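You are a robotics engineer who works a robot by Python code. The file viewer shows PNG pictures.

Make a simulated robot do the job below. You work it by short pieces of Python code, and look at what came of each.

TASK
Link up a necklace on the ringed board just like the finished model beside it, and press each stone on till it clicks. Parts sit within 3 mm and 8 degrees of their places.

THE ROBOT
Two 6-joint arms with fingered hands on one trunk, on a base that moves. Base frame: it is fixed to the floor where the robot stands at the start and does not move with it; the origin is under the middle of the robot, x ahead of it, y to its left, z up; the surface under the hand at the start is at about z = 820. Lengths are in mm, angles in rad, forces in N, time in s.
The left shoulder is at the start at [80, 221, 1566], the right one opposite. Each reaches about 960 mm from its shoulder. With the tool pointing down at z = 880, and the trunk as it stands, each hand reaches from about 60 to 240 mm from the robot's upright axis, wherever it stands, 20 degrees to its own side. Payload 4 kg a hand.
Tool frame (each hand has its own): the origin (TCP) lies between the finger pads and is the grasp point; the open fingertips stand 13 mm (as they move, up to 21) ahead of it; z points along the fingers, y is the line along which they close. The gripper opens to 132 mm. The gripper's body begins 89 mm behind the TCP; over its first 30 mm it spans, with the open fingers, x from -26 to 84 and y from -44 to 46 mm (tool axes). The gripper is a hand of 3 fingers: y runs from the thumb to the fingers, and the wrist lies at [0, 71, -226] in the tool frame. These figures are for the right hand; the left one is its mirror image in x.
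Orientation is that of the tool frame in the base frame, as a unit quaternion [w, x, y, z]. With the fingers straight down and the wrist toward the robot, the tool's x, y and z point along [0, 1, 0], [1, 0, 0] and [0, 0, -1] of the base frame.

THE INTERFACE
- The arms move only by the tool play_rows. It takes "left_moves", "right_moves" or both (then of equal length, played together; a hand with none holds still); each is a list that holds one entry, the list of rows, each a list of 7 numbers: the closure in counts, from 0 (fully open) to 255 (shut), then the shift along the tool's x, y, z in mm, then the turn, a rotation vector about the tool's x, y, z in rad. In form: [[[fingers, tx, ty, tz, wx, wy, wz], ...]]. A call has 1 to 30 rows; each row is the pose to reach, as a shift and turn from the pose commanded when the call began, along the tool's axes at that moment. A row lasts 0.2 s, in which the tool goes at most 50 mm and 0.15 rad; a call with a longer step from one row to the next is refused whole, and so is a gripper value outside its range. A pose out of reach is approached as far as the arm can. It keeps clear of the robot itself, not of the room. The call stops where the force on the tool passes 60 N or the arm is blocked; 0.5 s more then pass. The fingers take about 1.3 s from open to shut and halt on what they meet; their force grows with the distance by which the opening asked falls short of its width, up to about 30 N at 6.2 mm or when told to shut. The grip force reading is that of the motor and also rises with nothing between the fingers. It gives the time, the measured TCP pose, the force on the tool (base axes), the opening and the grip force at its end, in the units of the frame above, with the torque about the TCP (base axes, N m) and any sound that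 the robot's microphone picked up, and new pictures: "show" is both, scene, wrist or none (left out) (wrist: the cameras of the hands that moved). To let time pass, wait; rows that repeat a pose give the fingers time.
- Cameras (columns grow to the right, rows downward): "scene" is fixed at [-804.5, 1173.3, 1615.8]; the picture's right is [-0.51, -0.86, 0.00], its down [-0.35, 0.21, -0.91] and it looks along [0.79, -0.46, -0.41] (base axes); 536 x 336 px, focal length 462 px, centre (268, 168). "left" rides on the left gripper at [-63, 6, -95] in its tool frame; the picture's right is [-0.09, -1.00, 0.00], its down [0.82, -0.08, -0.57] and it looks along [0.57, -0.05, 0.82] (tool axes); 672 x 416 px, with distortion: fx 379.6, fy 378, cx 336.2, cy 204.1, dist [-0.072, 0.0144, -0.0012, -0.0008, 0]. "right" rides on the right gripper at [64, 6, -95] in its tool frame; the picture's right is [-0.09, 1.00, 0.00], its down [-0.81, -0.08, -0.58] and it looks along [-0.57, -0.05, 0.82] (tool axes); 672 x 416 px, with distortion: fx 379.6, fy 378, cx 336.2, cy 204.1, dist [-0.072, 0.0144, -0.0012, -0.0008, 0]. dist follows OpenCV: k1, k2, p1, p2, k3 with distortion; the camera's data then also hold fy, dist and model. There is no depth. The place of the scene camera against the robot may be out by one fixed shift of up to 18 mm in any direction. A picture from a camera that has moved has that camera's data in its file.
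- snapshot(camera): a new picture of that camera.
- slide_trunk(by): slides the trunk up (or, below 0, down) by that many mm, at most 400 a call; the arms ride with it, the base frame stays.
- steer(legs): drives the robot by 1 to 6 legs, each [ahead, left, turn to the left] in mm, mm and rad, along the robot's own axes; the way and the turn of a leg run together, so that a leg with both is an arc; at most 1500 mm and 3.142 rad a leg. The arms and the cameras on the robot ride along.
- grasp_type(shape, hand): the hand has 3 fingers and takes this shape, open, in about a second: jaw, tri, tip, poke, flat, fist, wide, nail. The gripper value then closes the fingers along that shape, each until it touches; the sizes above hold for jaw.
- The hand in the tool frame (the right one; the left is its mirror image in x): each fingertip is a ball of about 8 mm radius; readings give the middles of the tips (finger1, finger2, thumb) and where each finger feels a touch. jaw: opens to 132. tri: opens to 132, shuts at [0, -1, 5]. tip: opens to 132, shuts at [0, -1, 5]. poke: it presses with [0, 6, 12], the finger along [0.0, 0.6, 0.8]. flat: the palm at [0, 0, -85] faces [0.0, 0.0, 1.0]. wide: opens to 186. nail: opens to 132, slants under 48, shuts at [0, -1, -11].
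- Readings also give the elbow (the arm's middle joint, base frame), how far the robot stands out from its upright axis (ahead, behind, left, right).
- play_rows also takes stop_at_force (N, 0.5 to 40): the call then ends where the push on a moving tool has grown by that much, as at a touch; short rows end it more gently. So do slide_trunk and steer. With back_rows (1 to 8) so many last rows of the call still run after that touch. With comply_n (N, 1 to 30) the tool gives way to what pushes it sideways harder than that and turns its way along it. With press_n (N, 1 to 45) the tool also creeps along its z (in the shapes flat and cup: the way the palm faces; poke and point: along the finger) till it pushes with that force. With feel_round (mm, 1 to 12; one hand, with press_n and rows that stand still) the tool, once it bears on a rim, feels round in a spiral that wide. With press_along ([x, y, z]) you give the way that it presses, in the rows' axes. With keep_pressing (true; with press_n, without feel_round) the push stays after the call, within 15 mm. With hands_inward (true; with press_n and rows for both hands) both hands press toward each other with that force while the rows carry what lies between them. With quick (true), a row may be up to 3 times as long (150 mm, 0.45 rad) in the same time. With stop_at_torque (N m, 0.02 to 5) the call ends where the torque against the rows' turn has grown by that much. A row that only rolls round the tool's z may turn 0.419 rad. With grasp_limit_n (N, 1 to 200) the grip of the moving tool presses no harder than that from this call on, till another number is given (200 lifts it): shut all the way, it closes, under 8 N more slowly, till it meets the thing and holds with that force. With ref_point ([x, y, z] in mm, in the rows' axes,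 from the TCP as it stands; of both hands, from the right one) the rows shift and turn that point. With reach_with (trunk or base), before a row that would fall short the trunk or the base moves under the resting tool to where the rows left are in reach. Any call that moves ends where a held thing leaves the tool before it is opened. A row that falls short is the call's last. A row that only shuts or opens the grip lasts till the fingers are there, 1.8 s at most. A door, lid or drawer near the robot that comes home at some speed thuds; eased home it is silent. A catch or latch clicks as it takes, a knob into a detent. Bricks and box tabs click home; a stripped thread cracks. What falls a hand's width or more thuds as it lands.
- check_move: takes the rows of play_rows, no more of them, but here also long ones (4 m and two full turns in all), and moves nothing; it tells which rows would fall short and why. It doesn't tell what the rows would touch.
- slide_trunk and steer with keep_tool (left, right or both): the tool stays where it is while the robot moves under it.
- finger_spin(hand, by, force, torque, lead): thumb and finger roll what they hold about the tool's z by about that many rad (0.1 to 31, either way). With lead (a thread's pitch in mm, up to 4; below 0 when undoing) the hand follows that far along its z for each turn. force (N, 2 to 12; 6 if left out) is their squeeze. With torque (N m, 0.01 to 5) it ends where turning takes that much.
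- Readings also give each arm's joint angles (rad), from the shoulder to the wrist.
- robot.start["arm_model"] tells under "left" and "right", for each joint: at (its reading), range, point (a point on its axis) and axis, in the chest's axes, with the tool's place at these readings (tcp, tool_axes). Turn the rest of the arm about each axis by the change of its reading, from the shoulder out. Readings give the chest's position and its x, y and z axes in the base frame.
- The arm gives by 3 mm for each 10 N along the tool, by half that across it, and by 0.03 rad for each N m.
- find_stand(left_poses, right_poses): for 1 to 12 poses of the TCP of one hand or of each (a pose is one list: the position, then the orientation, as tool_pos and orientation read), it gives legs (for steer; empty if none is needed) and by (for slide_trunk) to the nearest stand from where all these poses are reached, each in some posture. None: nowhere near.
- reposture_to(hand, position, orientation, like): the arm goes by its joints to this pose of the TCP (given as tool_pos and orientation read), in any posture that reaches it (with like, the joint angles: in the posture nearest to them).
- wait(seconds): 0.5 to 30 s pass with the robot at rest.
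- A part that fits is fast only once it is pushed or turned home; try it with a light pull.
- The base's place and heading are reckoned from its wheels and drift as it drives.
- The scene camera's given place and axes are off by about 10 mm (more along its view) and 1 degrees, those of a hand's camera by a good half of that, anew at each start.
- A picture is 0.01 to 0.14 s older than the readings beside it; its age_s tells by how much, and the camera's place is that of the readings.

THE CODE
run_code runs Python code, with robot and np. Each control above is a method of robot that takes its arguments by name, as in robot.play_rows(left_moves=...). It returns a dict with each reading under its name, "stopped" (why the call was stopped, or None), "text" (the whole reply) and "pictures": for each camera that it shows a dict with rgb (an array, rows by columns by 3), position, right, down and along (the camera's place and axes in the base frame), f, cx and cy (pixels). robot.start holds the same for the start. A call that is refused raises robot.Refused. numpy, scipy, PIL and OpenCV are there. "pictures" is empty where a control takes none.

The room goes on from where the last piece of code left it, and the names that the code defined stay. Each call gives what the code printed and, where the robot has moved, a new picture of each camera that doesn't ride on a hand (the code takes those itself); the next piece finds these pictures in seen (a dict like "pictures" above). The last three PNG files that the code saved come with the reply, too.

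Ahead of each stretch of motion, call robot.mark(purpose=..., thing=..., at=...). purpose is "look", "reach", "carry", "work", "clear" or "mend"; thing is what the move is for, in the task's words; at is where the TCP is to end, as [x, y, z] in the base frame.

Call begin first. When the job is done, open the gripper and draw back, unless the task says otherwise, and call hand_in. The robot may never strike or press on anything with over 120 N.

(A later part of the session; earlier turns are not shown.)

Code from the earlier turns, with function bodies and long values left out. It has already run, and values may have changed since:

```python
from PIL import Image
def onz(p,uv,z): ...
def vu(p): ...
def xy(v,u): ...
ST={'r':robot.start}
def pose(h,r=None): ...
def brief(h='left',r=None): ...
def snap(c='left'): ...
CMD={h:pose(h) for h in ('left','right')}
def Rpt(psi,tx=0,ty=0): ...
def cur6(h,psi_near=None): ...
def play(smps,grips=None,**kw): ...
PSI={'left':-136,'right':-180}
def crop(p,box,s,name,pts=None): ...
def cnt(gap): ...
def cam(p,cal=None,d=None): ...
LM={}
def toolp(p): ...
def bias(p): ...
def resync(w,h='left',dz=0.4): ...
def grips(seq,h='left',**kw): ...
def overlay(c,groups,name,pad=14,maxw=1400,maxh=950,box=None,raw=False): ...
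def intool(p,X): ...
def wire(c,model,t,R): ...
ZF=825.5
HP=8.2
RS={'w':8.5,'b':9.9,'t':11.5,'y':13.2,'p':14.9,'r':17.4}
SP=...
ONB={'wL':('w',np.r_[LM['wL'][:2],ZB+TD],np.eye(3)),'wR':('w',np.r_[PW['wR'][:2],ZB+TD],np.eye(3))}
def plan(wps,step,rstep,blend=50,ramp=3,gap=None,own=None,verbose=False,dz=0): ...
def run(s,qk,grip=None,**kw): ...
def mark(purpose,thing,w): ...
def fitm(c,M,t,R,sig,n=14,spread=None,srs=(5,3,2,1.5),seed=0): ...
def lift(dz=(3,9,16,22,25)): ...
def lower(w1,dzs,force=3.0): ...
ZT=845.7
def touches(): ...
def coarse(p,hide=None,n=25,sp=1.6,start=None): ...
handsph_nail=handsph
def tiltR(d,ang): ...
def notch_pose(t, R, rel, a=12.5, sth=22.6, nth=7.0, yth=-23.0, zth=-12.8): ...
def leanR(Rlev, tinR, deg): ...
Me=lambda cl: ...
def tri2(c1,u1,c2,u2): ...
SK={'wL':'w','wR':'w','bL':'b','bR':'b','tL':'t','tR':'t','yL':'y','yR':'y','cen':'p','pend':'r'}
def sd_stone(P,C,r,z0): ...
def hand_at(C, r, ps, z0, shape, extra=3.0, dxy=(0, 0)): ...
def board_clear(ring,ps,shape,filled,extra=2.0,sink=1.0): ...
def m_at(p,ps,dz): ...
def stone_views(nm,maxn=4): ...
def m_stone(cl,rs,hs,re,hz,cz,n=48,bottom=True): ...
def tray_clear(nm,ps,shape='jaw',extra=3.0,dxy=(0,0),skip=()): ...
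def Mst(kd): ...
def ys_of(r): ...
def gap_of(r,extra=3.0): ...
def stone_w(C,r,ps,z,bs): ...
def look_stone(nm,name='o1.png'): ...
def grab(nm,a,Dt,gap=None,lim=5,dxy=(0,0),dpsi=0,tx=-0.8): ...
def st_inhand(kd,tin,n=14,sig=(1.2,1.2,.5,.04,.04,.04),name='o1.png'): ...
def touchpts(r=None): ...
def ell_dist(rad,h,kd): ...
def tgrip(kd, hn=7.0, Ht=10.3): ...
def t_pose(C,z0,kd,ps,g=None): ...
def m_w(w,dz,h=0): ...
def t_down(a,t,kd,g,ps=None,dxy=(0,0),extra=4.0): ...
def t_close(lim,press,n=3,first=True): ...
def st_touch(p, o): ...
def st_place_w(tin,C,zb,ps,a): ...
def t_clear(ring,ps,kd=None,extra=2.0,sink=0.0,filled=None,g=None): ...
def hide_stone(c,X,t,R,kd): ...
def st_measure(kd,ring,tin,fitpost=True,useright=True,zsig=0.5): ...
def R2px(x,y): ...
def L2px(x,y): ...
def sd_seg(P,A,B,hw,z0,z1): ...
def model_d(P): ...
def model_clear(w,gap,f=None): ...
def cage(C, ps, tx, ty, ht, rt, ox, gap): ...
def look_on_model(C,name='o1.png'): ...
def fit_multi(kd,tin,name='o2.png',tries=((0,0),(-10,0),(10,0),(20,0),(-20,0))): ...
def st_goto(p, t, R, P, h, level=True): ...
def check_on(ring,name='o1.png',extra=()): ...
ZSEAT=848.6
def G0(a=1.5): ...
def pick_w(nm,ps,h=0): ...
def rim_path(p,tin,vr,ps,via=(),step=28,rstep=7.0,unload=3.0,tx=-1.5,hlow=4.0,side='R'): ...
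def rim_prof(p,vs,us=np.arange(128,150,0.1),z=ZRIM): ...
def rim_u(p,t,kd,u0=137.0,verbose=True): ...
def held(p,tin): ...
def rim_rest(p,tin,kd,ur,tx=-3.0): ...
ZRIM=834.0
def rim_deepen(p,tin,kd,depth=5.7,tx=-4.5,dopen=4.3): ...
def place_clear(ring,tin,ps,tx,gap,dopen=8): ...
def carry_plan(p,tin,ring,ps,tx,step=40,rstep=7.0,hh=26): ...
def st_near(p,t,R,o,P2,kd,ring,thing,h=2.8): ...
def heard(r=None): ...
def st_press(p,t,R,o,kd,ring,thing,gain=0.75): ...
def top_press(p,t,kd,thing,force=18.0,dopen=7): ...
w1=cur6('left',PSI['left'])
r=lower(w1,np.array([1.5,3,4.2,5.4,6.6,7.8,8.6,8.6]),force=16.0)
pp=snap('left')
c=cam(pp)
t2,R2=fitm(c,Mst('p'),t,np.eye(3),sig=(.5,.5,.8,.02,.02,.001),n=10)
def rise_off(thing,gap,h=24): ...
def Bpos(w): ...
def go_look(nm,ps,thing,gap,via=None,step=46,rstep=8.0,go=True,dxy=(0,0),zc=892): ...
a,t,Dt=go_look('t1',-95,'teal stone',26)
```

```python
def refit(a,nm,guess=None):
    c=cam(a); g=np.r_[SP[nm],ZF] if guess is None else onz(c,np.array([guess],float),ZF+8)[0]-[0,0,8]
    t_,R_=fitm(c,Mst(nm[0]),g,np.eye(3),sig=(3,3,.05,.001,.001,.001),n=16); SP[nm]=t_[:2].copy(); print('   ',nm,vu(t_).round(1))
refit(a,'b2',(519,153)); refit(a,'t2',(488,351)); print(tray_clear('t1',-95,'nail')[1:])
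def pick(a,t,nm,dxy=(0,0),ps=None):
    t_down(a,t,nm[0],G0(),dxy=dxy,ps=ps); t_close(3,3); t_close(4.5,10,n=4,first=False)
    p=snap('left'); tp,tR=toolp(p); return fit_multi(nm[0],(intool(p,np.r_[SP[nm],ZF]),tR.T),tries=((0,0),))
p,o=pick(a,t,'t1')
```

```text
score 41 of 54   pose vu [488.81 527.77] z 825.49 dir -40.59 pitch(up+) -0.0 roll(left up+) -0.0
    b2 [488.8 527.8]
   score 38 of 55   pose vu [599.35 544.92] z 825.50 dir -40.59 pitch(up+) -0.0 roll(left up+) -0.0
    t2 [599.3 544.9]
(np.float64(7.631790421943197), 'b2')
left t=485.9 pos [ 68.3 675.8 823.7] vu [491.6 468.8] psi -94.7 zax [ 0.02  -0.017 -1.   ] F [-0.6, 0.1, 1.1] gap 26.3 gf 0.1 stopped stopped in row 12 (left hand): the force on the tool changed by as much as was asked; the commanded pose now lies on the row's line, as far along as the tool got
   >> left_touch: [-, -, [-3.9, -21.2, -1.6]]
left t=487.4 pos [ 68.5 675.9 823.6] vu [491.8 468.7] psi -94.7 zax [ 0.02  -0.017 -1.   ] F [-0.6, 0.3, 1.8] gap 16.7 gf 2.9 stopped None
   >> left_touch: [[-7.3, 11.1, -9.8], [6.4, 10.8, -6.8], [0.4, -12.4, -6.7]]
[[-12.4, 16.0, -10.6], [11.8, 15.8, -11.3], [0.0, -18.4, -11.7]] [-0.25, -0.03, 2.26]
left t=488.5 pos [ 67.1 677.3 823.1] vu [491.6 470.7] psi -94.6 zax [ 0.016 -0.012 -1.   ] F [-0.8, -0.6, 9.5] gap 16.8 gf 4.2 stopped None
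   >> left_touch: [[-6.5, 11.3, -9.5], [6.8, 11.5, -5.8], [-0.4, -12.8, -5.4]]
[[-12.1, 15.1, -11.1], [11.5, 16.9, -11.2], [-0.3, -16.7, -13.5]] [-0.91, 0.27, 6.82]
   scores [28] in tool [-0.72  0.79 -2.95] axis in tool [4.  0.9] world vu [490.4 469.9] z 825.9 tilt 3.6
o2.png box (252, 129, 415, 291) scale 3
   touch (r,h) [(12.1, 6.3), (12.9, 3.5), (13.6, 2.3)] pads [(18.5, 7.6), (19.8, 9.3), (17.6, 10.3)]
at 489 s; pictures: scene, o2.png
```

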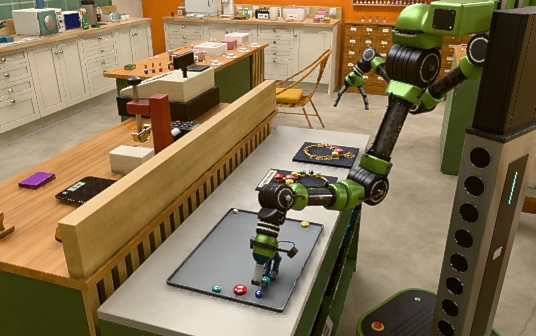

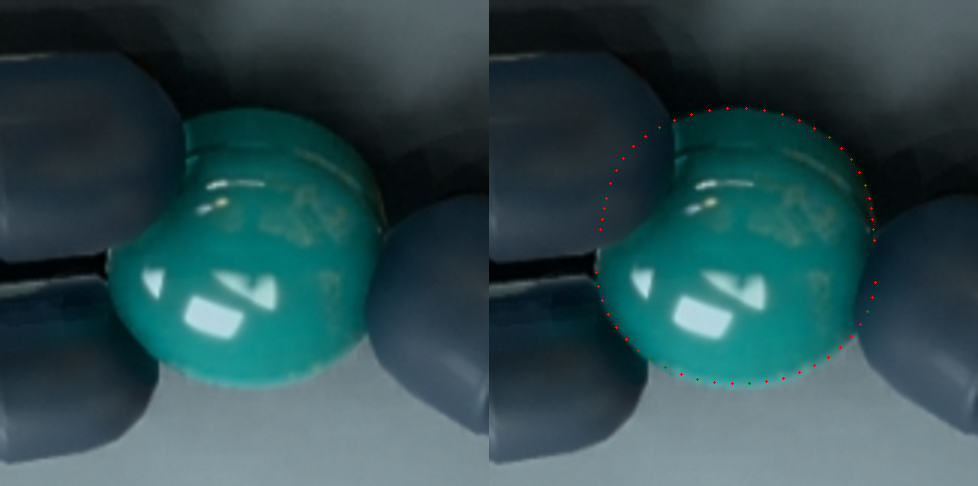

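```python
tin=o
def urim(v_): return 137.0-0.010*(v_-607)
def rim_path(p,tin,vr,ps,via=(),step=36,rstep=8.0,unload=4.0,tx=-1.5,hlow=4.0,near=(72,42)):
    w0=cur6('left',PSI['left']); tp,tR=toolp(p); off=(tp-w0[:3])[:2]-Bpos(w0); UR=urim(vr)
    def at(v,u,h,ps_):
        w=st_place_w(tin,xy(v,u),0,ps_,-tx); w[:2]-=0.4*off+Bpos(w); w[2]=w0[2]+unload+h; return w
    v0,u0=vu(tp+tR@tin[0]); wa=w0.copy(); wa[2]+=unload+hlow; wps=[wa]+[at(v_,u_,hlow,ps_) for v_,u_,ps_ in via]
    vl,ul,pl=(via[-1] if via else (v0,u0,w0[3]))
    for uu,h in ((UR+near[0],hlow),(UR+near[1],13.0)):
        if ul>uu+8: f_=(ul-uu)/(ul-UR); wps.append(at(vl+(vr-vl)*f_,uu,h,pl+(ps-pl)*min(1,f_*1.2)))
    wps.append(at(vr,UR,12.5,ps)); s,m,qk=plan(wps,step,rstep,blend=5,ramp=2)
    wa2=w0.copy(); wa2[2]+=unload+hlow*0.7; s=np.vstack([wa2,s]); s[1:,2]=np.maximum(s[1:,2],wa[2])
    path_report(s,w0[2]+unload,tp[2]-w0[2]-unload+1,tin); return s,qk
def path_report(s,z0,dz,tin,kd='r'):
    S=handsph_nail(ST['r']['left_finger_gap']); cl=[]; rc=[]
    for i in range(len(s)-1):
        for f_ in (0,.25,.5,.75):
            w=s[i]*(1-f_)+s[i+1]*f_; P=w[:3]+[0,0,dz]+S[:,:3]@Rpt(*w[3:]).T; Cs=w[:3]+Rpt(*w[3:])@tin[0]
            for n2,C in SP.items(): cl.append((round(float(min((sd_stone(P,C,RS[n2[0]],ZF)-S[:,3]).min(),np.linalg.norm(Cs[:2]-C[:2])-RS[n2[0]]-RS[kd])),1),n2))
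            V=np.array([vu(x) for x in P]); a_=np.min([np.abs(V[:,1]-urim(V[:,0])),np.abs(V[:,1]-568.5),np.abs(V[:,0]-411.1),np.abs(V[:,0]-740.5)],0)-2.5
            rc.append((np.hypot(np.maximum(a_,0),np.maximum(P[:,2]-ZRIM,0))-S[:,3]).min())
    print('   ',[(round(vu(w)[0]),round(vu(w)[1]),round(float(w[2]-z0),1),round(w[3])) for w in s],'least clearance',min(cl) if cl else None,'rim %.1f'%min(rc))
SP.pop('t1')
s,qk=rim_path(p,tin,514,-90,via=[(494,340,-92)])
```

```text
rows 12 margin 0.22 max step 34 mm 0.014 rad
    [(493, 470, 2.8, -95), (493, 469, 4.0, -95), (493, 442, 4.0, -94), (494, 408, 4.0, -94), (495, 374, 4.0, -93), (496, 340, 4.0, -92), (499, 306, 4.0, -92), (502, 272, 4.0, -91), (505, 239, 4.0, -91), (508, 205, 5.6, -90), (511, 172, 12.9, -90), (514, 144, 12.6, -90), (514, 138, 12.5, -90)] least clearance (11.7, 'b2') rim 6.0
at 489 s; pictures: none, as the robot has not moved
```

```python
def rim_rest(p,tin,kd,ur,gain=0.8):
    t,R=held(p,tin); w1=cur6('left',PSI['left']); w1[:2]+=xy(0,gain*(ur-vu(t)[1])); h=max(t[2]-ZRIM,0.5)
    return lower(w1,np.r_[0.2,np.arange(max(h-1.0,0.8),h+4.2,1.0)],force=2.5)
def at_rim(s,qk,tin,kd,thing):
    mark('carry',thing,s[-1]-[0,0,6,0,0,0]); r=run(s,qk)
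    p,o=fit_multi(kd,tin,tries=((0,0),(-10,0),(10,0)),name='o1.png'); t,R=held(p,o)
    if r['stopped'] or R[2,2]<np.cos(np.radians(7)) or touches()<3: print('CHECK'); return p,o,False
    ur=rim_u(p,t,kd,u0=urim(vu(t)[0]))
    if abs(ur-vu(t)[1])>4 or t[2]-ZRIM<0.3: print('CHECK 2'); return p,o,False
    rim_rest(p,o,kd,ur); p,o=fit_multi(kd,o,tries=((0,0),(-10,0),(10,0))); t,R=held(p,o); ur=rim_u(p,t,kd,u0=ur); return p,o,True
p,o,ok=at_rim(s,qk,tin,'t','teal stone')
```

```text
left t=492.1 pos [302.2 442.5 833.5] vu [517.4 139.4] psi -89.8 zax [ 0.022 -0.02  -1.   ] F [-0.5, 0.3, -0.2] gap 16.3 gf 4.8 stopped None
   >> left_touch: [[-6.5, 11.2, -7.8], [6.2, 11.3, -6.0], [1.5, -10.8, -8.3]]
   scores [25, 24, 25] in tool [-0.64  0.44 -2.37] axis in tool [2.  1.8] world vu [515.8 138.4] z 836.5 tilt 1.8
o1.png box (253, 127, 416, 290) scale 3
   touch (r,h) [(12.2, 5.6), (12.7, 4.2), (11.6, 5.6)] pads [(18.6, 8.8), (20.0, 8.9), (18.0, 8.8)]
   rim middle u 138.97 slope -0.010 n 12 res 0.19; stone - rim -0.54; base over rim 2.5
left t=493.7 pos [300.9 441.3 833.2] vu [515.6 139.4] psi -89.8 zax [ 0.022 -0.02  -1.   ] F [0.5, 0.0, 2.2] gap 16.3 gf 4.4 stopped stopped in row 5 (left hand): the force on the tool changed by as much as was asked; the commanded pose now lies on the row's line, as far along as the tool got
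   >> left_touch: [[-6.6, 11.1, -7.4], [7.5, 12.1, -6.9], [0.5, -10.9, -8.8]]
   scores [26, 26, 26] in tool [-0.33  0.38 -2.53] axis in tool [1.2 3.8] world vu [515.  139.3] z 835.4 tilt 2.4
o2.png box (252, 128, 415, 291) scale 3
   touch (r,h) [(12.2, 5.4), (13.8, 5.3), (11.7, 5.5)] pads [(18.5, 9.3), (18.7, 9.0), (18.3, 8.0)]
   rim middle u 138.62 slope -0.010 n 12 res 0.14; stone - rim 0.68; base over rim 1.4
at 494 s; pictures: scene, o1.png, o2.png
```

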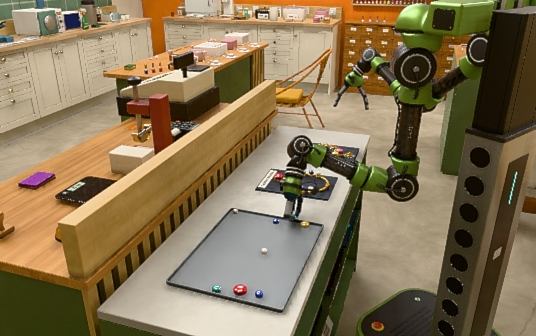

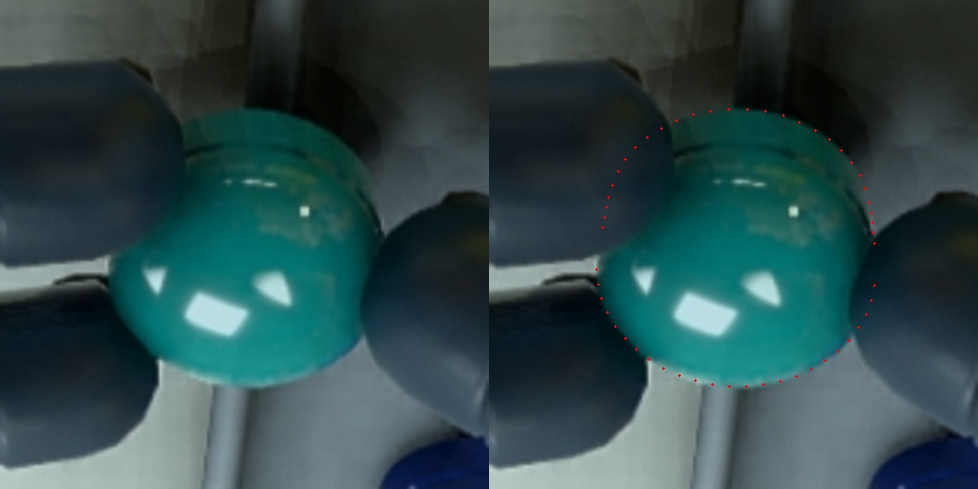

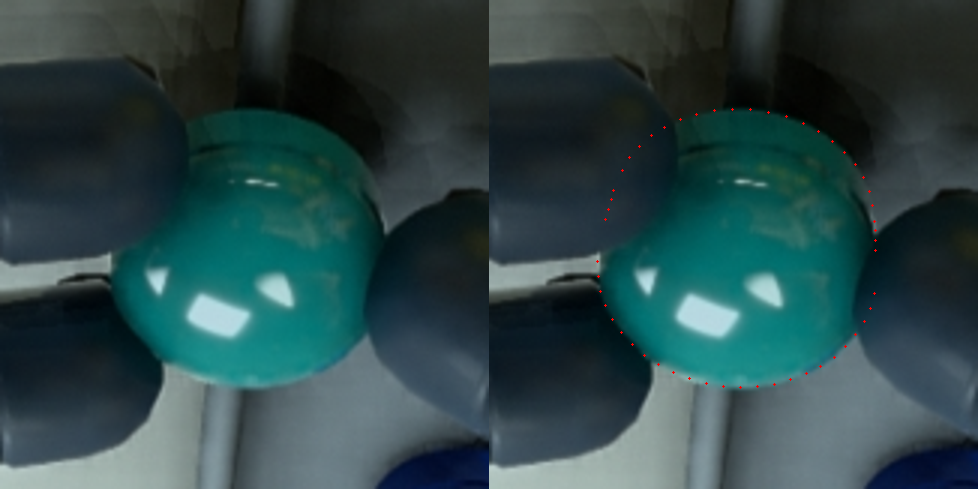

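```python
ZRIM=834.5
def regrip(p,tin,kd,thing,depth=5.7,dopen=4.6,lim=6.0):
    mark('reach',thing,cur6('left',PSI['left'])-[0,0,8,0,0,0])
    p,o=rim_deepen(p,tin,kd,depth=depth,dopen=dopen); t,R=held(p,o); B=(p['tips']-o[0])@o[1]
    if R[2,2]<np.cos(np.radians(6)) or B[:,2].max()>5.8 or B[2,2]>5.0 or B[:,2].min()<0.8: print('CHECK'); return p,o,False
    shutil.copy('o2.png','o1.png'); r=grips([255,255],grasp_limit_n=lim); brief()
    p,o=fit_multi(kd,o,tries=((0,0),(-10,0),(10,0))); return p,o,True
import shutil
p,o,ok=regrip(p,o,'t','teal stone'); tin=o
for ps in (-170,-160,-150,-145,-140,-135,-130,-120): print(ps,place_clear('tR',tin,ps,-5,15))
```

```text
left t=495.4 pos [301.  440.2 827.6] vu [515.  138.5] psi -89.8 zax [ 0.048 -0.055 -0.997] F [0.2, -0.4, 0.1] gap 19.9 gf 0.0 stopped None
   scores [31, 32, 32] in tool [ 0.06  0.33 -7.33] axis in tool [-0.4  3.1] world vu [514.7 138.9] z 835.5 tilt 1.1
o2.png box (251, 139, 417, 305) scale 3
   touch (r,h) [None, None, None] pads [(20.6, 5.1), (21.2, 4.5), (19.7, 4.0)]
left t=496.4 pos [301.  440.7 828.6] vu [515.3 138.8] psi -89.8 zax [ 0.048 -0.055 -0.997] F [-0.1, 0.5, -0.1] gap 15.7 gf 5.6 stopped None
   >> left_touch: [[-7.2, 10.1, -12.2], [8.9, 11.5, -10.8], [0.9, -10.6, -13.5]]
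   scores [29, 29, 31] in tool [ 0.16  0.27 -8.23] axis in tool [-0.5  8.1] world vu [514.8 139.2] z 836.7 tilt 3.9
o2.png box (248, 141, 416, 308) scale 3
   touch (r,h) [(11.7, 5.4), (13.9, 4.0), (11.5, 3.7)] pads [(18.3, 4.1), (20.0, 5.3), (18.2, 1.2)]
-170 ([('yR', -3.6), ('yR', -2.4)], 0.35, 0.39)
-160 ([('yR', -2.9), ('yR', -0.2)], 0.32, 0.34)
-150 ([('yR', -1.1), ('yR', 2.3)], 0.29, 0.26)
-145 ([('yR', -0.1), ('yR', 3.5)], 0.27, 0.22)
-140 ([('yR', 0.9), ('yR', 4.7)], 0.25, 0.18)
-135 ([('yR', 1.9), ('yR', 5.7)], 0.22, 0.14)
-130 ([('yR', 2.8), ('yR', 6.3)], 0.19, 0.11)
-120 ([('yR', 3.3), ('yR', 6.3)], 0.13, 0.04)
at 496 s; pictures: scene, o1.png, o2.png
```

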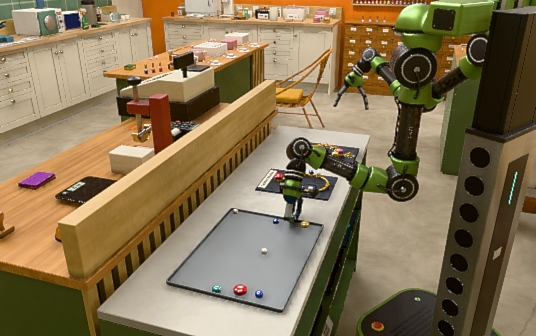

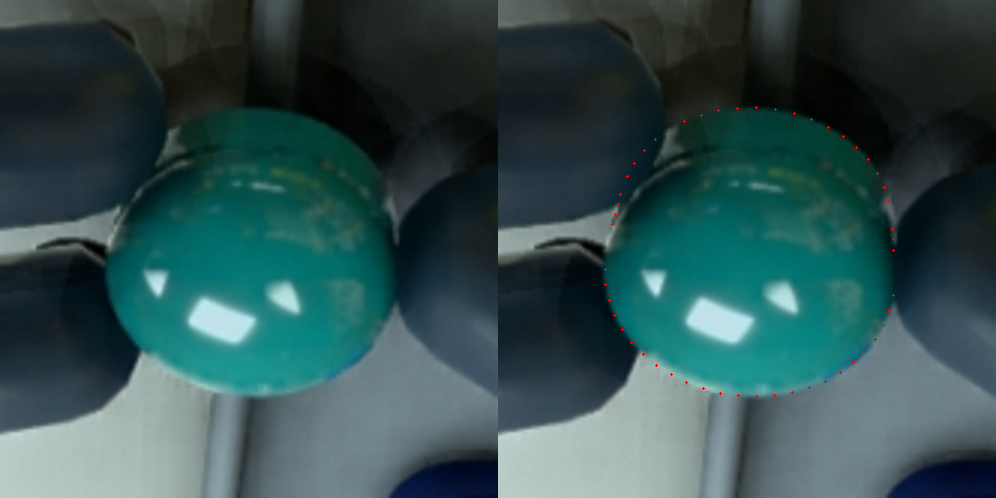

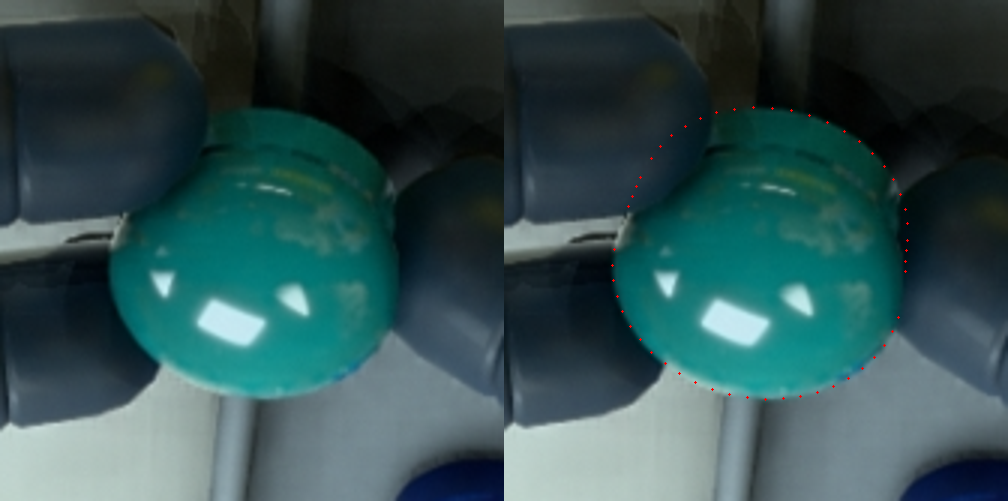

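```python
def carry_plan(p,tin,ring,ps,tx,step=44,rstep=7.5,hh=26,psb=None,psc=None,fc=0.85):
    w0=cur6('left',PSI['left']); zb=bias(p)[0]; off=zb[:2]-Bpos(w0)
    wh=st_place_w(tin,ONB[ring][1],ZT+HP+hh,ps,-tx); wh[:3]-=np.r_[0.4*off+Bpos(wh),zb[2]]
    wa=w0.copy(); wa[2]+=22; v0,u0=vu(w0); vh,uh=vu(wh); f_=(u0-20)/(u0-uh); wb=w0+(wh-w0)*f_; wb[2]=wh[2]+4
    wc=w0+(wh-w0)*fc; wc[2]=wh[2]+4; wc[3]=w0[3]+(ps-w0[3])*0.9 if psc is None else psc
    if psb is not None: wb[3]=psb
    s,m,qk=plan([wa,wb,wc,wh],step,rstep,blend=30,ramp=3)
    print('   ',[(round(vu(w)[1]),round(w[2]),round(w[3]),round(float(m_w(w,0)),2)) for w in s],'model clearance',min(model_clear(w+np.r_[zb,0,0,0],25)[0] for w in s)); return s,qk,wh
s,qk,wh=carry_plan(p,tin,'tR',-136,-5.5,psb=-103,psc=-132,fc=0.6)
```

```text
tilt up to 10 deg
   rows 19 margin 0.05 max step 42 mm 0.083 rad
    [(138, 835, -90, 0.22), (130, 853, -91, 0.18), (93, 863, -95, 0.14), (51, 872, -100, 0.11), (9, 878, -104, 0.08), (-33, 878, -109, 0.07), (-75, 878, -113, 0.07), (-118, 878, -118, 0.06), (-160, 878, -122, 0.06), (-202, 878, -127, 0.07), (-245, 878, -131, 0.08), (-287, 878, -133, 0.07), (-329, 877, -134, 0.06), (-372, 877, -134, 0.05), (-414, 876, -135, 0.05), (-456, 875, -135, 0.07), (-495, 875, -136, 0.1), (-516, 874, -136, 0.13), (-520, 874, -136, 0.14)] model clearance 26.6
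at 496 s; pictures: none, as the robot has not moved
```

```python
mark('carry','teal stone',wh); run(s,qk)
p,t,R,o,P2=st_measure('t','tR',tin); st_touch(p,o)
```

```text
left t=501.6 pos [726.9 -57.3 868. ] vu [ 514.7 -516.4] psi -135.6 zax [-0.004 -0.09  -0.996] F [-0.2, -0.7, 0.2] gap 15.7 gf 6.4 stopped None
   >> left_touch: [[-7.4, 9.7, -12.1], [8.4, 11.1, -10.7], [1.5, -9.2, -12.8]]
   score 30 of 53   pose vu [ 515.51 -516.57] z 877.16 dir -86.52 pitch(up+) -1.8 roll(left up+) 1.8
   in tool [ 0.34 -0.19 -8.27] axis in tool (deg) [0.3 7.7] px [334.3 232.9]
   coarse score 122 of 168 true-read [-0.52 -0.05] -0.26
   joint: inliers [(32, 34), (135, 162), (19, 19), (30, 32)] tip res [] d [ 0.04 -0.02 -0.21] din [ 0.06 -0.01  0.05] [-0.1 -0.2 -0. ] scale 0.0041
   pose vu [ 515.19 -516.9 ] z 876.33 dir -86.52 pitch(up+) -2.0 roll(left up+) 1.8
   post refit moves [-0.32 -0.37] score 39 of 67 post - ring [-0.33 -1.  ]
   stone - post [1.36 2.8 ] bottom over tip 22.43 over seat 28.63 bias [4.54 2.91] -5.9
o1.png box (240, 103, 428, 294) scale 3
o2.png box (np.int64(264), np.int64(193), np.int64(344), np.int64(265)) scale 6
   touch (r,h) [(12.2, 5.1), (13.5, 4.0), (9.6, 3.4)] pads [(18.6, 4.5), (19.9, 4.9), (17.7, 1.4)]
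at 502 s; pictures: scene, o1.png, o2.png
```

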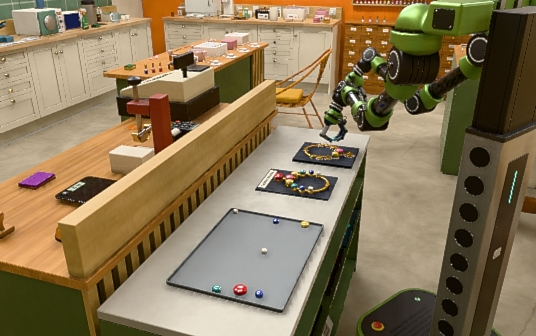

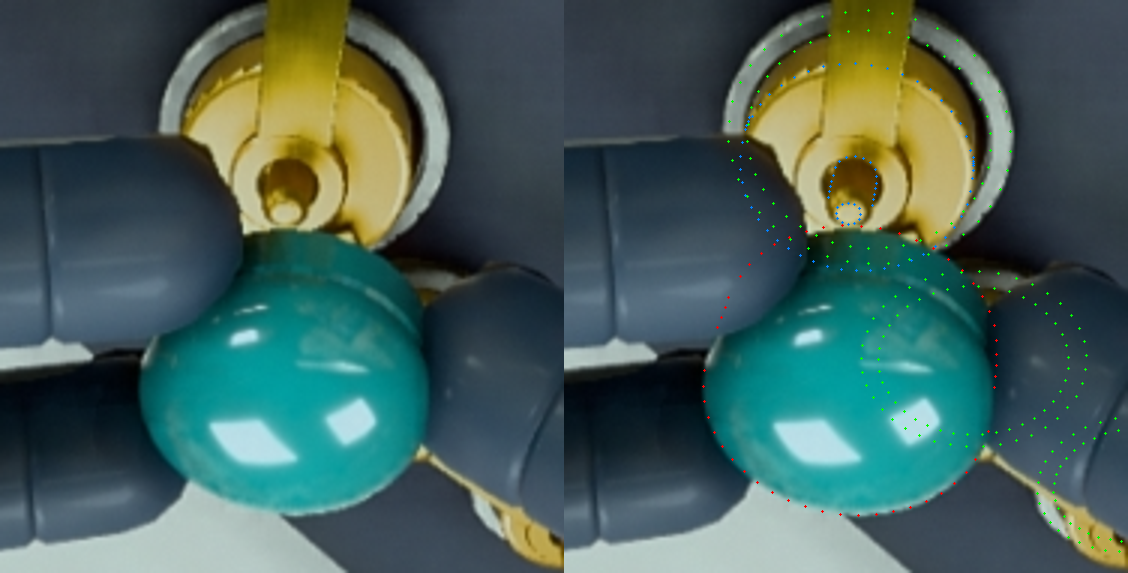

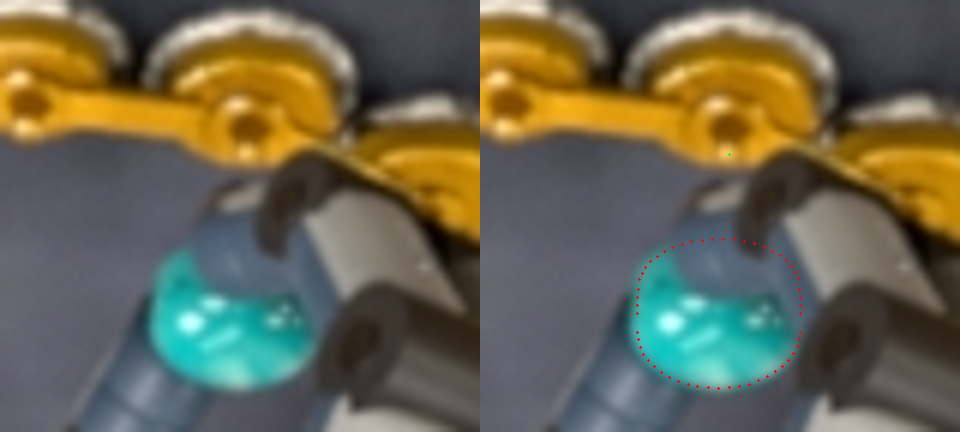

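```python
def st_set(p,t,R,o,kd,ring,thing,gain=0.7):
    P=ONB[ring][1]; h=t[2]-ZT-HP; w1=cur6('left',PSI['left']); w1[:2]+=gain*(P-t)[:2]; mark('carry',thing,w1-[0,0,h+9,0,0,0])
    shutil.copy('o1.png','o3.png')
    lower(w1,np.r_[0.3,np.arange(max(h-1.4,1.0),h+6.7,1.1)],force=3.0); snapd=bool(heard())
    p,t,R,o,P2=st_measure(kd,ring,o,fitpost=False,useright=False); st_touch(p,o); print('IN' if t[2]-ZT-HP<-2.0 else 'NOT IN','snap',snapd); return p,t,R,o
p,t,R,o,P2=st_near(p,t,R,o,P2,'t','tR','teal stone')
if np.linalg.norm((t-ONB['tR'][1])[:2])<2.6 and t[2]-ZT-HP>0.5: p,t,R,o=st_set(p,t,R,o,'t','tR','teal stone')
```

```text
left t=503.0 pos [729.7 -61.3 848.4] vu [ 514.3 -521.3] psi -135.6 zax [-0.004 -0.09  -0.996] F [0.2, 0.1, 0.3] gap 15.7 gf 5.7 stopped None
   >> left_touch: [[-7.9, 9.3, -12.4], [8.8, 11.4, -10.5], [0.8, -9.9, -12.8]]
   score 33 of 54   pose vu [ 514.61 -521.18] z 856.74 dir -86.49 pitch(up+) -1.7 roll(left up+) 0.9
   in tool [ 0.53 -0.1  -8.17] axis in tool (deg) [0.9 6.9] px [334.2 233.4]
   coarse score 69 of 81 true-read [0.09 0.45] -0.9
   joint: inliers [(37, 37), (77, 84), (0, 15), (32, 32)] tip res [] d [-0.07 -0.04  0.25] din [-0.06 -0.   -0.07] [-0.1 -0.2 -0. ] scale -0.0073
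   pose vu [ 514.28 -520.34] z 856.72 dir -86.67 pitch(up+) -1.8 roll(left up+) 0.8
   stone - post [ 0.35 -0.75] bottom over tip 2.82 over seat 9.02 bias [5.37 1.76] -6.78
o1.png box (240, 128, 433, 294) scale 3
o2.png box (np.int64(264), np.int64(184), np.int64(344), np.int64(256)) scale 6
left t=505.5 pos [729.1 -61.7 840.9] vu [ 513.5 -521.2] psi -135.9 zax [-0.004 -0.088 -0.996] F [-0.3, 0.9, 0.7] gap 15.8 gf 6.0 stopped stopped in row 9 (left hand): the force on the tool changed by as much as was asked; the commanded pose now lies on the row's line, as far along as the tool got
   >> left_touch: [[-7.4, 8.6, -12.0], [7.6, 11.3, -11.6], [0.9, -10.4, -12.8]]
   score 33 of 54   pose vu [ 514.3  -521.29] z 849.83 dir -86.66 pitch(up+) -1.0 roll(left up+) 1.2
   in tool [ 0.48  0.06 -8.54] axis in tool (deg) [0.3 6.6] px [333.7 234. ]
   coarse score 54 of 70 true-read [-0.08  1.12] -0.99
   joint: inliers [(36, 36), (60, 73), (10, 17), (0, 0)] tip res [] d [0.02 0.01 0.21] din [-0.03  0.01 -0.04] [-0.1  0.1  0. ] scale 0.0000
   pose vu [ 514.2  -520.15] z 849.09 dir -86.63 pitch(up+) -0.8 roll(left up+) 1.4
   stone - post [ 0.27 -0.56] bottom over tip -4.81 over seat 1.39 bias [5.38 1.82] -6.71
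o1.png box (240, 143, 432, 295) scale 3
   touch (r,h) [(11.3, 4.3), (13.0, 4.3), (10.9, 3.0)] pads [(18.6, 3.6), (19.7, 4.2), (18.0, 1.4)]
IN snap False
at 506 s; pictures: scene, o2.png, o3.png, o1.png
```

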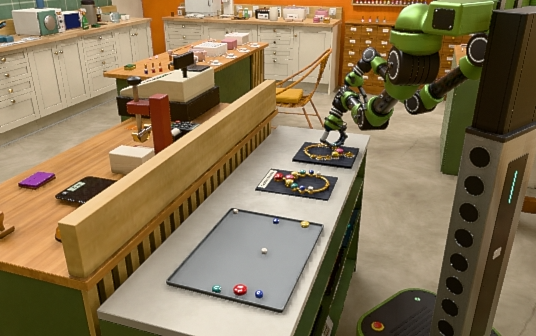

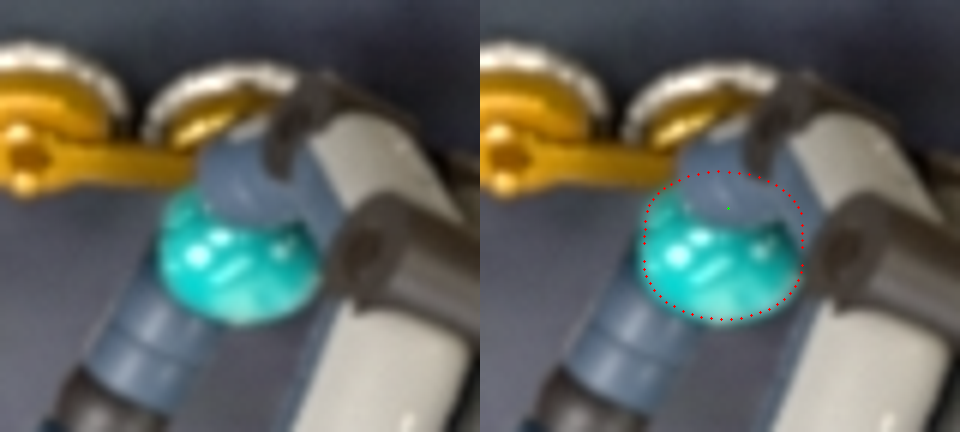

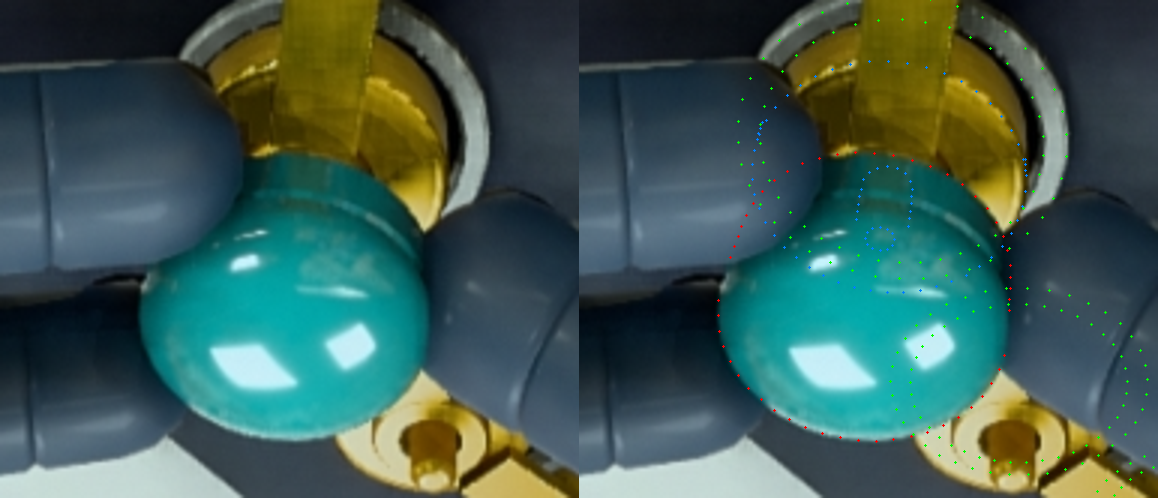

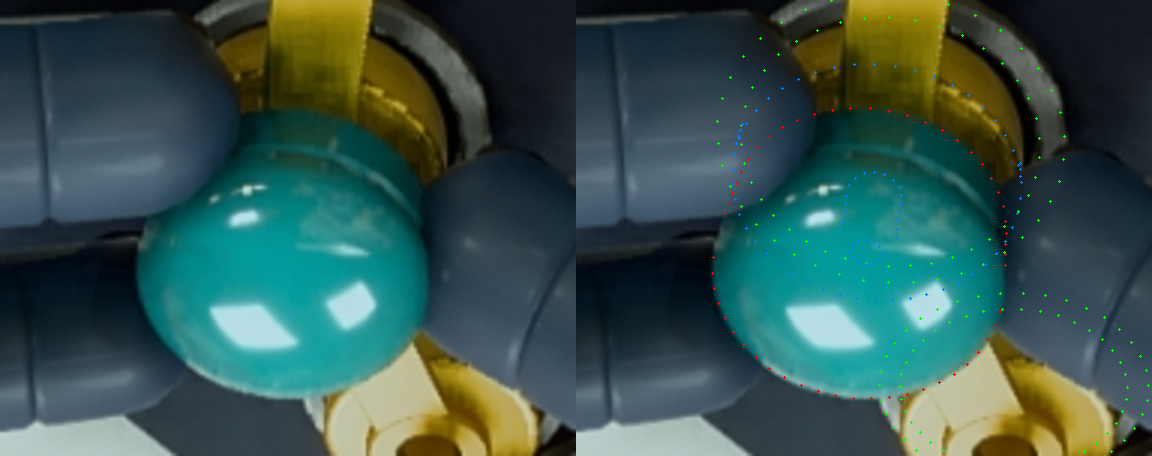

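```python
def grip_press(p,t,R,o,kd,ring,thing,lim=10.0,d0=3.6):
    w1=cur6('left',PSI['left']); w1[:2]+=0.4*(ONB[ring][1]-t)[:2]; d=max(t[2]-ZSEAT,0)+d0-0.3*max(ST['r']['left_force'][2],0); mark('work',thing,w1-[0,0,d+5,0,0,0])
    s=np.array([w1]*6); s[:,2]-=np.array([0.1,0.35,0.6,0.85,1,1])*d; zb=pose('left')[0][2]-CMD['left'][0][2]
    r=play({'left':s},{'left':255},stop_at_force=12.0,grasp_limit_n=lim); resync(w1,dz=-zb); brief(); sn=bool(heard())
    p,t,R,o,P2=st_measure(kd,ring,o,fitpost=False,useright=False); st_touch(p,o); return p,t,R,o,sn
p,t,R,o,sn=grip_press(p,t,R,o,'t','tR','teal stone'); print(sn)
```

```text
left t=506.9 pos [728.  -60.8 840.6] vu [ 513.3 -519.8] psi -135.6 zax [-0.004 -0.092 -0.996] F [-2.3, 2.4, 5.8] gap 16.1 gf 10.4 stopped None
   >> left_touch: [[-8.6, 9.6, -9.7], [7.0, 10.6, -10.9], [0.8, -10.0, -11.7]]
   >> heard: snap
   score 30 of 54   pose vu [ 514.39 -520.13] z 849.10 dir -86.56 pitch(up+) -0.0 roll(left up+) 1.5
   in tool [ 0.4   0.05 -9.08] axis in tool (deg) [-0.7  6.4] px [334.  234.9]
   coarse score 50 of 64 true-read [0.14 0.28] -1.59
   joint: inliers [(33, 34), (55, 61), (0, 14), (0, 0)] tip res [] d [-0.02 -0.02  0.04] din [-0.06  0.   -0.08] [-0.   0.2  0. ] scale -0.0000
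   pose vu [ 514.44 -519.79] z 847.63 dir -86.63 pitch(up+) 0.2 roll(left up+) 1.7
   stone - post [ 0.51 -0.2 ] bottom over tip -6.27 over seat -0.07 bias [5.73 1.81] -4.86
o1.png box (240, 147, 431, 296) scale 3
   touch (r,h) [(13.0, 1.7), (12.3, 2.8), (10.3, 1.4)] pads [(18.4, 3.5), (19.5, 4.7), (16.7, 2.0)]
True
at 507 s; pictures: scene, o1.png
```

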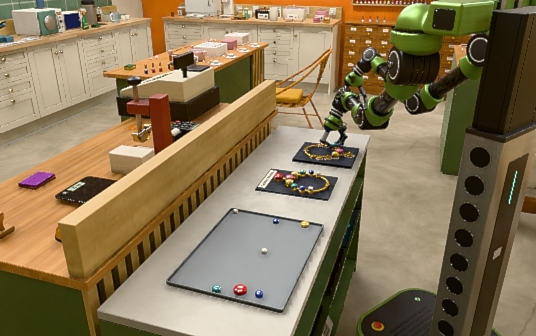

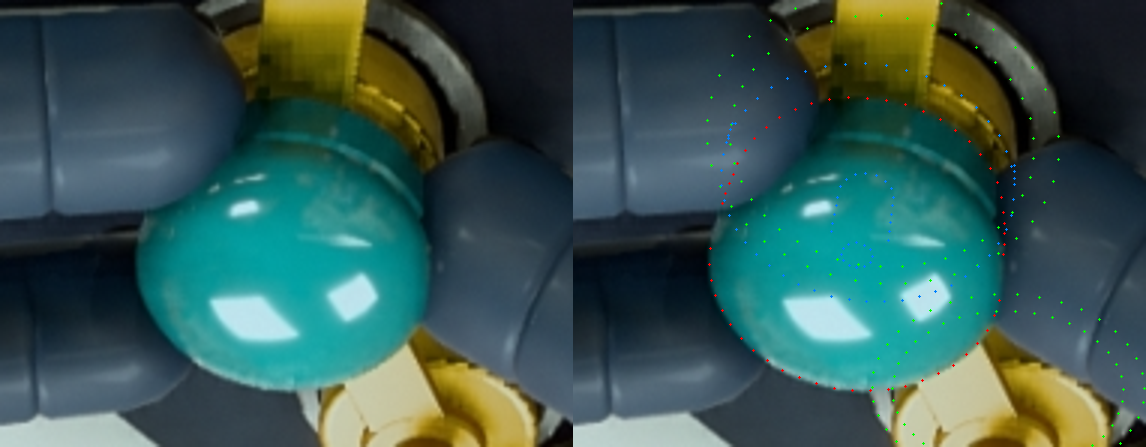

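```python
def pull(p,t,o,kd,ring,thing,up=2.2):
    pA=p; zA=t[2]; wP=cur6('left',PSI['left']); d=0.36*max(ST['r']['left_force'][2],0)+up; mark('work',thing,wP+[0,0,d-5,0,0,0])
    lift((0.4*d,0.8*d,d)); p,t,R,o,P2=st_measure(kd,ring,o,fitpost=False,useright=False); print('   rose %.1f'%(t[2]-zA))
    box=(230,110,450,300); Image.fromarray(np.hstack([crop(pA,box,3,None),crop(p,box,3,None)])).save('o1.png'); return p,t,R,o
p,t,R,o=pull(p,t,o,'t','tR','teal stone')
```

```text
left t=507.9 pos [728.7 -61.5 842. ] vu [ 513.4 -520.8] psi -135.8 zax [-0.006 -0.088 -0.996] F [-1.0, 1.3, -1.5] gap 15.8 gf 10.1 stopped None
   >> left_touch: [[-7.7, 9.1, -12.7], [8.0, 11.7, -12.0], [0.8, -9.6, -13.0]]
   score 32 of 54   pose vu [ 513.64 -520.74] z 850.31 dir -86.62 pitch(up+) -1.2 roll(left up+) 1.2
   in tool [ 0.12  0.16 -8.7 ] axis in tool (deg) [0.2 6.8] px [333.4 233.3]
   coarse score 54 of 69 true-read [0.68 0.76] -1.66
   joint: inliers [(34, 35), (60, 68), (0, 14), (0, 0)] tip res [] d [-0.02 -0.02  0.04] din [ 0.02 -0.01  0.05] [ 0.1 -0.2 -0. ] scale -0.0000
   pose vu [ 514.3  -519.99] z 848.64 dir -86.69 pitch(up+) -1.3 roll(left up+) 1.2
   stone - post [ 0.36 -0.4 ] bottom over tip -5.26 over seat 0.94 bias [5.81 1.6 ] -7.63
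o1.png box (239, 143, 432, 294) scale 3
   rose 1.0
at 508 s; pictures: scene, o1.png
```

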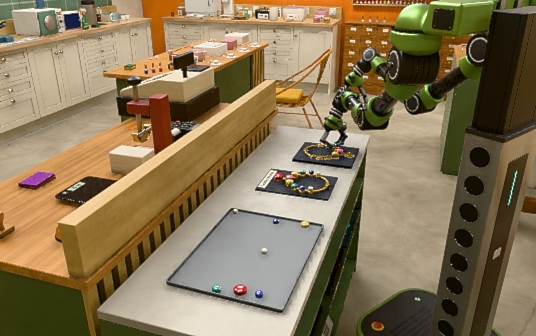

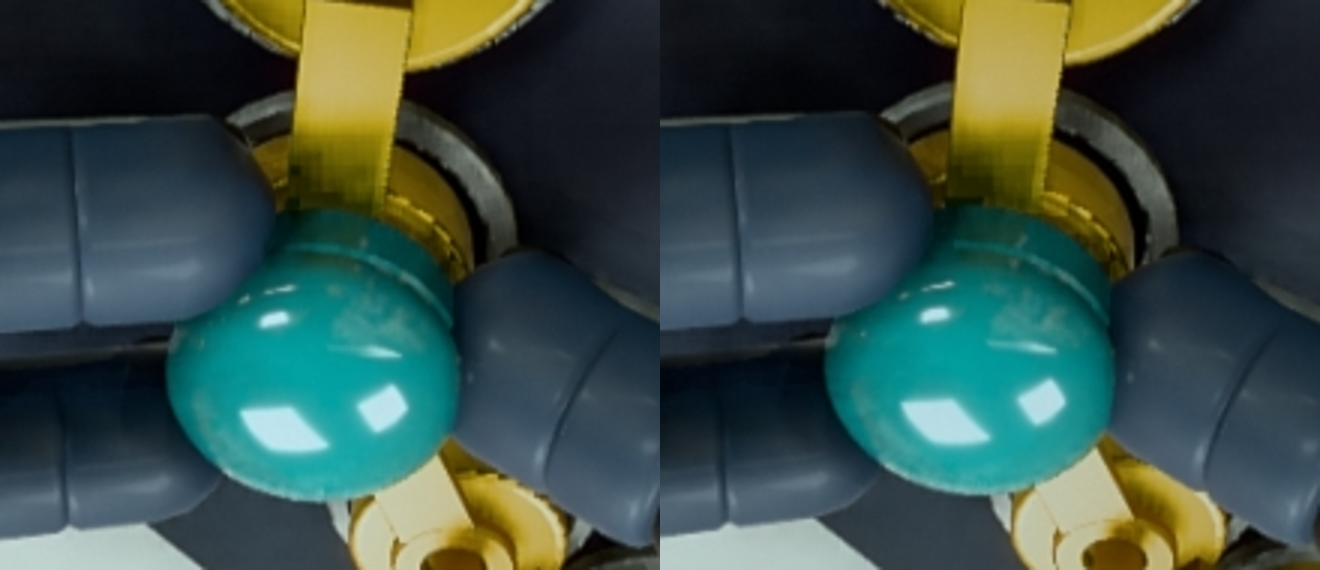

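```python
def release(p,t,ring,thing,down=1.4,gap2=None):
    w1=cur6('left',PSI['left']); w1[:2]+=0.5*(LM[ring][:2]-t[:2]); g=ST['r']['left_finger_gap']; s=np.array([w1]*7); s[:,2]+=[-down*0.7,-down,-down+0.3,4,14,26,34]
    mark('clear',thing,s[-1]); g2=gap2 or g+9
    play({'left':s},{'left':[255,cnt(g+7),cnt(g+7),cnt(g+7),cnt(g+7),cnt(g2),cnt(g2)]}); brief()
release(p,t,'tR','teal stone',gap2=27)
p=check_on('tR',extra=('cen',))
GAPD={'w':8.5,'b':11.8,'t':15.7,'y':18.4,'p':22.6,'r':28}; TD0=(np.array([0,0.2,-8.4]),np.diag([1.,-1,-1]))
for ring in ('yR','tL','pend','bL','bR','wL','wR'):
    out=[]
    for ps in range(-290,200,10):
        (c1,c2),m0,m1=place_clear(ring,TD0,ps,-5,GAPD[SK[ring]],dopen=7)
        if min(c1[1],c2[1])>0.3 and min(m0,m1)>0.05: out.append('%d(%.1f,%.2f)'%(ps,min(c1[1],c2[1]),min(m0,m1)))
    print(ring,' '.join(out))
```

```text
left t=510.4 pos [727.5 -62.2 875.4] vu [ 512.  -520.6] psi -135.8 zax [-0.004 -0.088 -0.996] F [-0.4, 0.5, 0.2] gap 27.4 gf 0.1 stopped None
   coarse score 127 of 193 true-read [0.54 0.65] -0.87
   score 44 of 53   pose vu [ 514.06 -519.3 ] z 848.78 dir -40.59 pitch(up+) 0.0 roll(left up+) -0.1
   tR stone - ring [-0.1 -0.6] z 848.8 if seated [ 0.1 -0.8]
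   score 0 of 43   pose vu [ 477.39 -455.35] z 848.30 dir -40.59 pitch(up+) 0.0 roll(left up+) 0.0
   cen stone - ring [ 0.4 -0.7] z 848.3 if seated [ 0.4 -0.7]
o1.png box (136, 0, 536, 330) scale 2
yR -180(0.7,0.42) -170(3.0,0.34) -160(4.6,0.26) -150(4.4,0.17) -140(4.3,0.09) 20(1.6,0.09) 180(0.7,0.42) 190(3.0,0.34)
tL -270(1.8,0.47) -260(3.4,0.35) -250(3.4,0.18) -220(1.3,0.06) 90(1.8,0.47) 100(3.4,0.35) 110(3.4,0.18) 140(1.3,0.06)
pend -290(5.8,0.43) -280(9.8,0.49) -270(13.7,0.33) -260(17.6,0.16) -230(8.6,0.09) -220(3.0,0.26) 60(1.9,0.36) 70(5.8,0.43) 80(9.8,0.49) 90(13.7,0.33) 100(17.6,0.16) 130(8.6,0.09) 140(3.0,0.26)
bL -290(1.8,0.32) -280(1.8,0.40) -270(1.8,0.46) -260(1.7,0.41) 70(1.8,0.32) 80(1.8,0.40) 90(1.8,0.46) 100(1.7,0.41)
bR 
wL -290(0.8,0.33) -190(0.5,0.49) 50(0.9,0.17) 60(1.0,0.25) 70(0.8,0.33) 170(0.5,0.49)
wR -290(0.5,0.26) 70(0.5,0.26)
at 510 s; pictures: scene, o1.png
```

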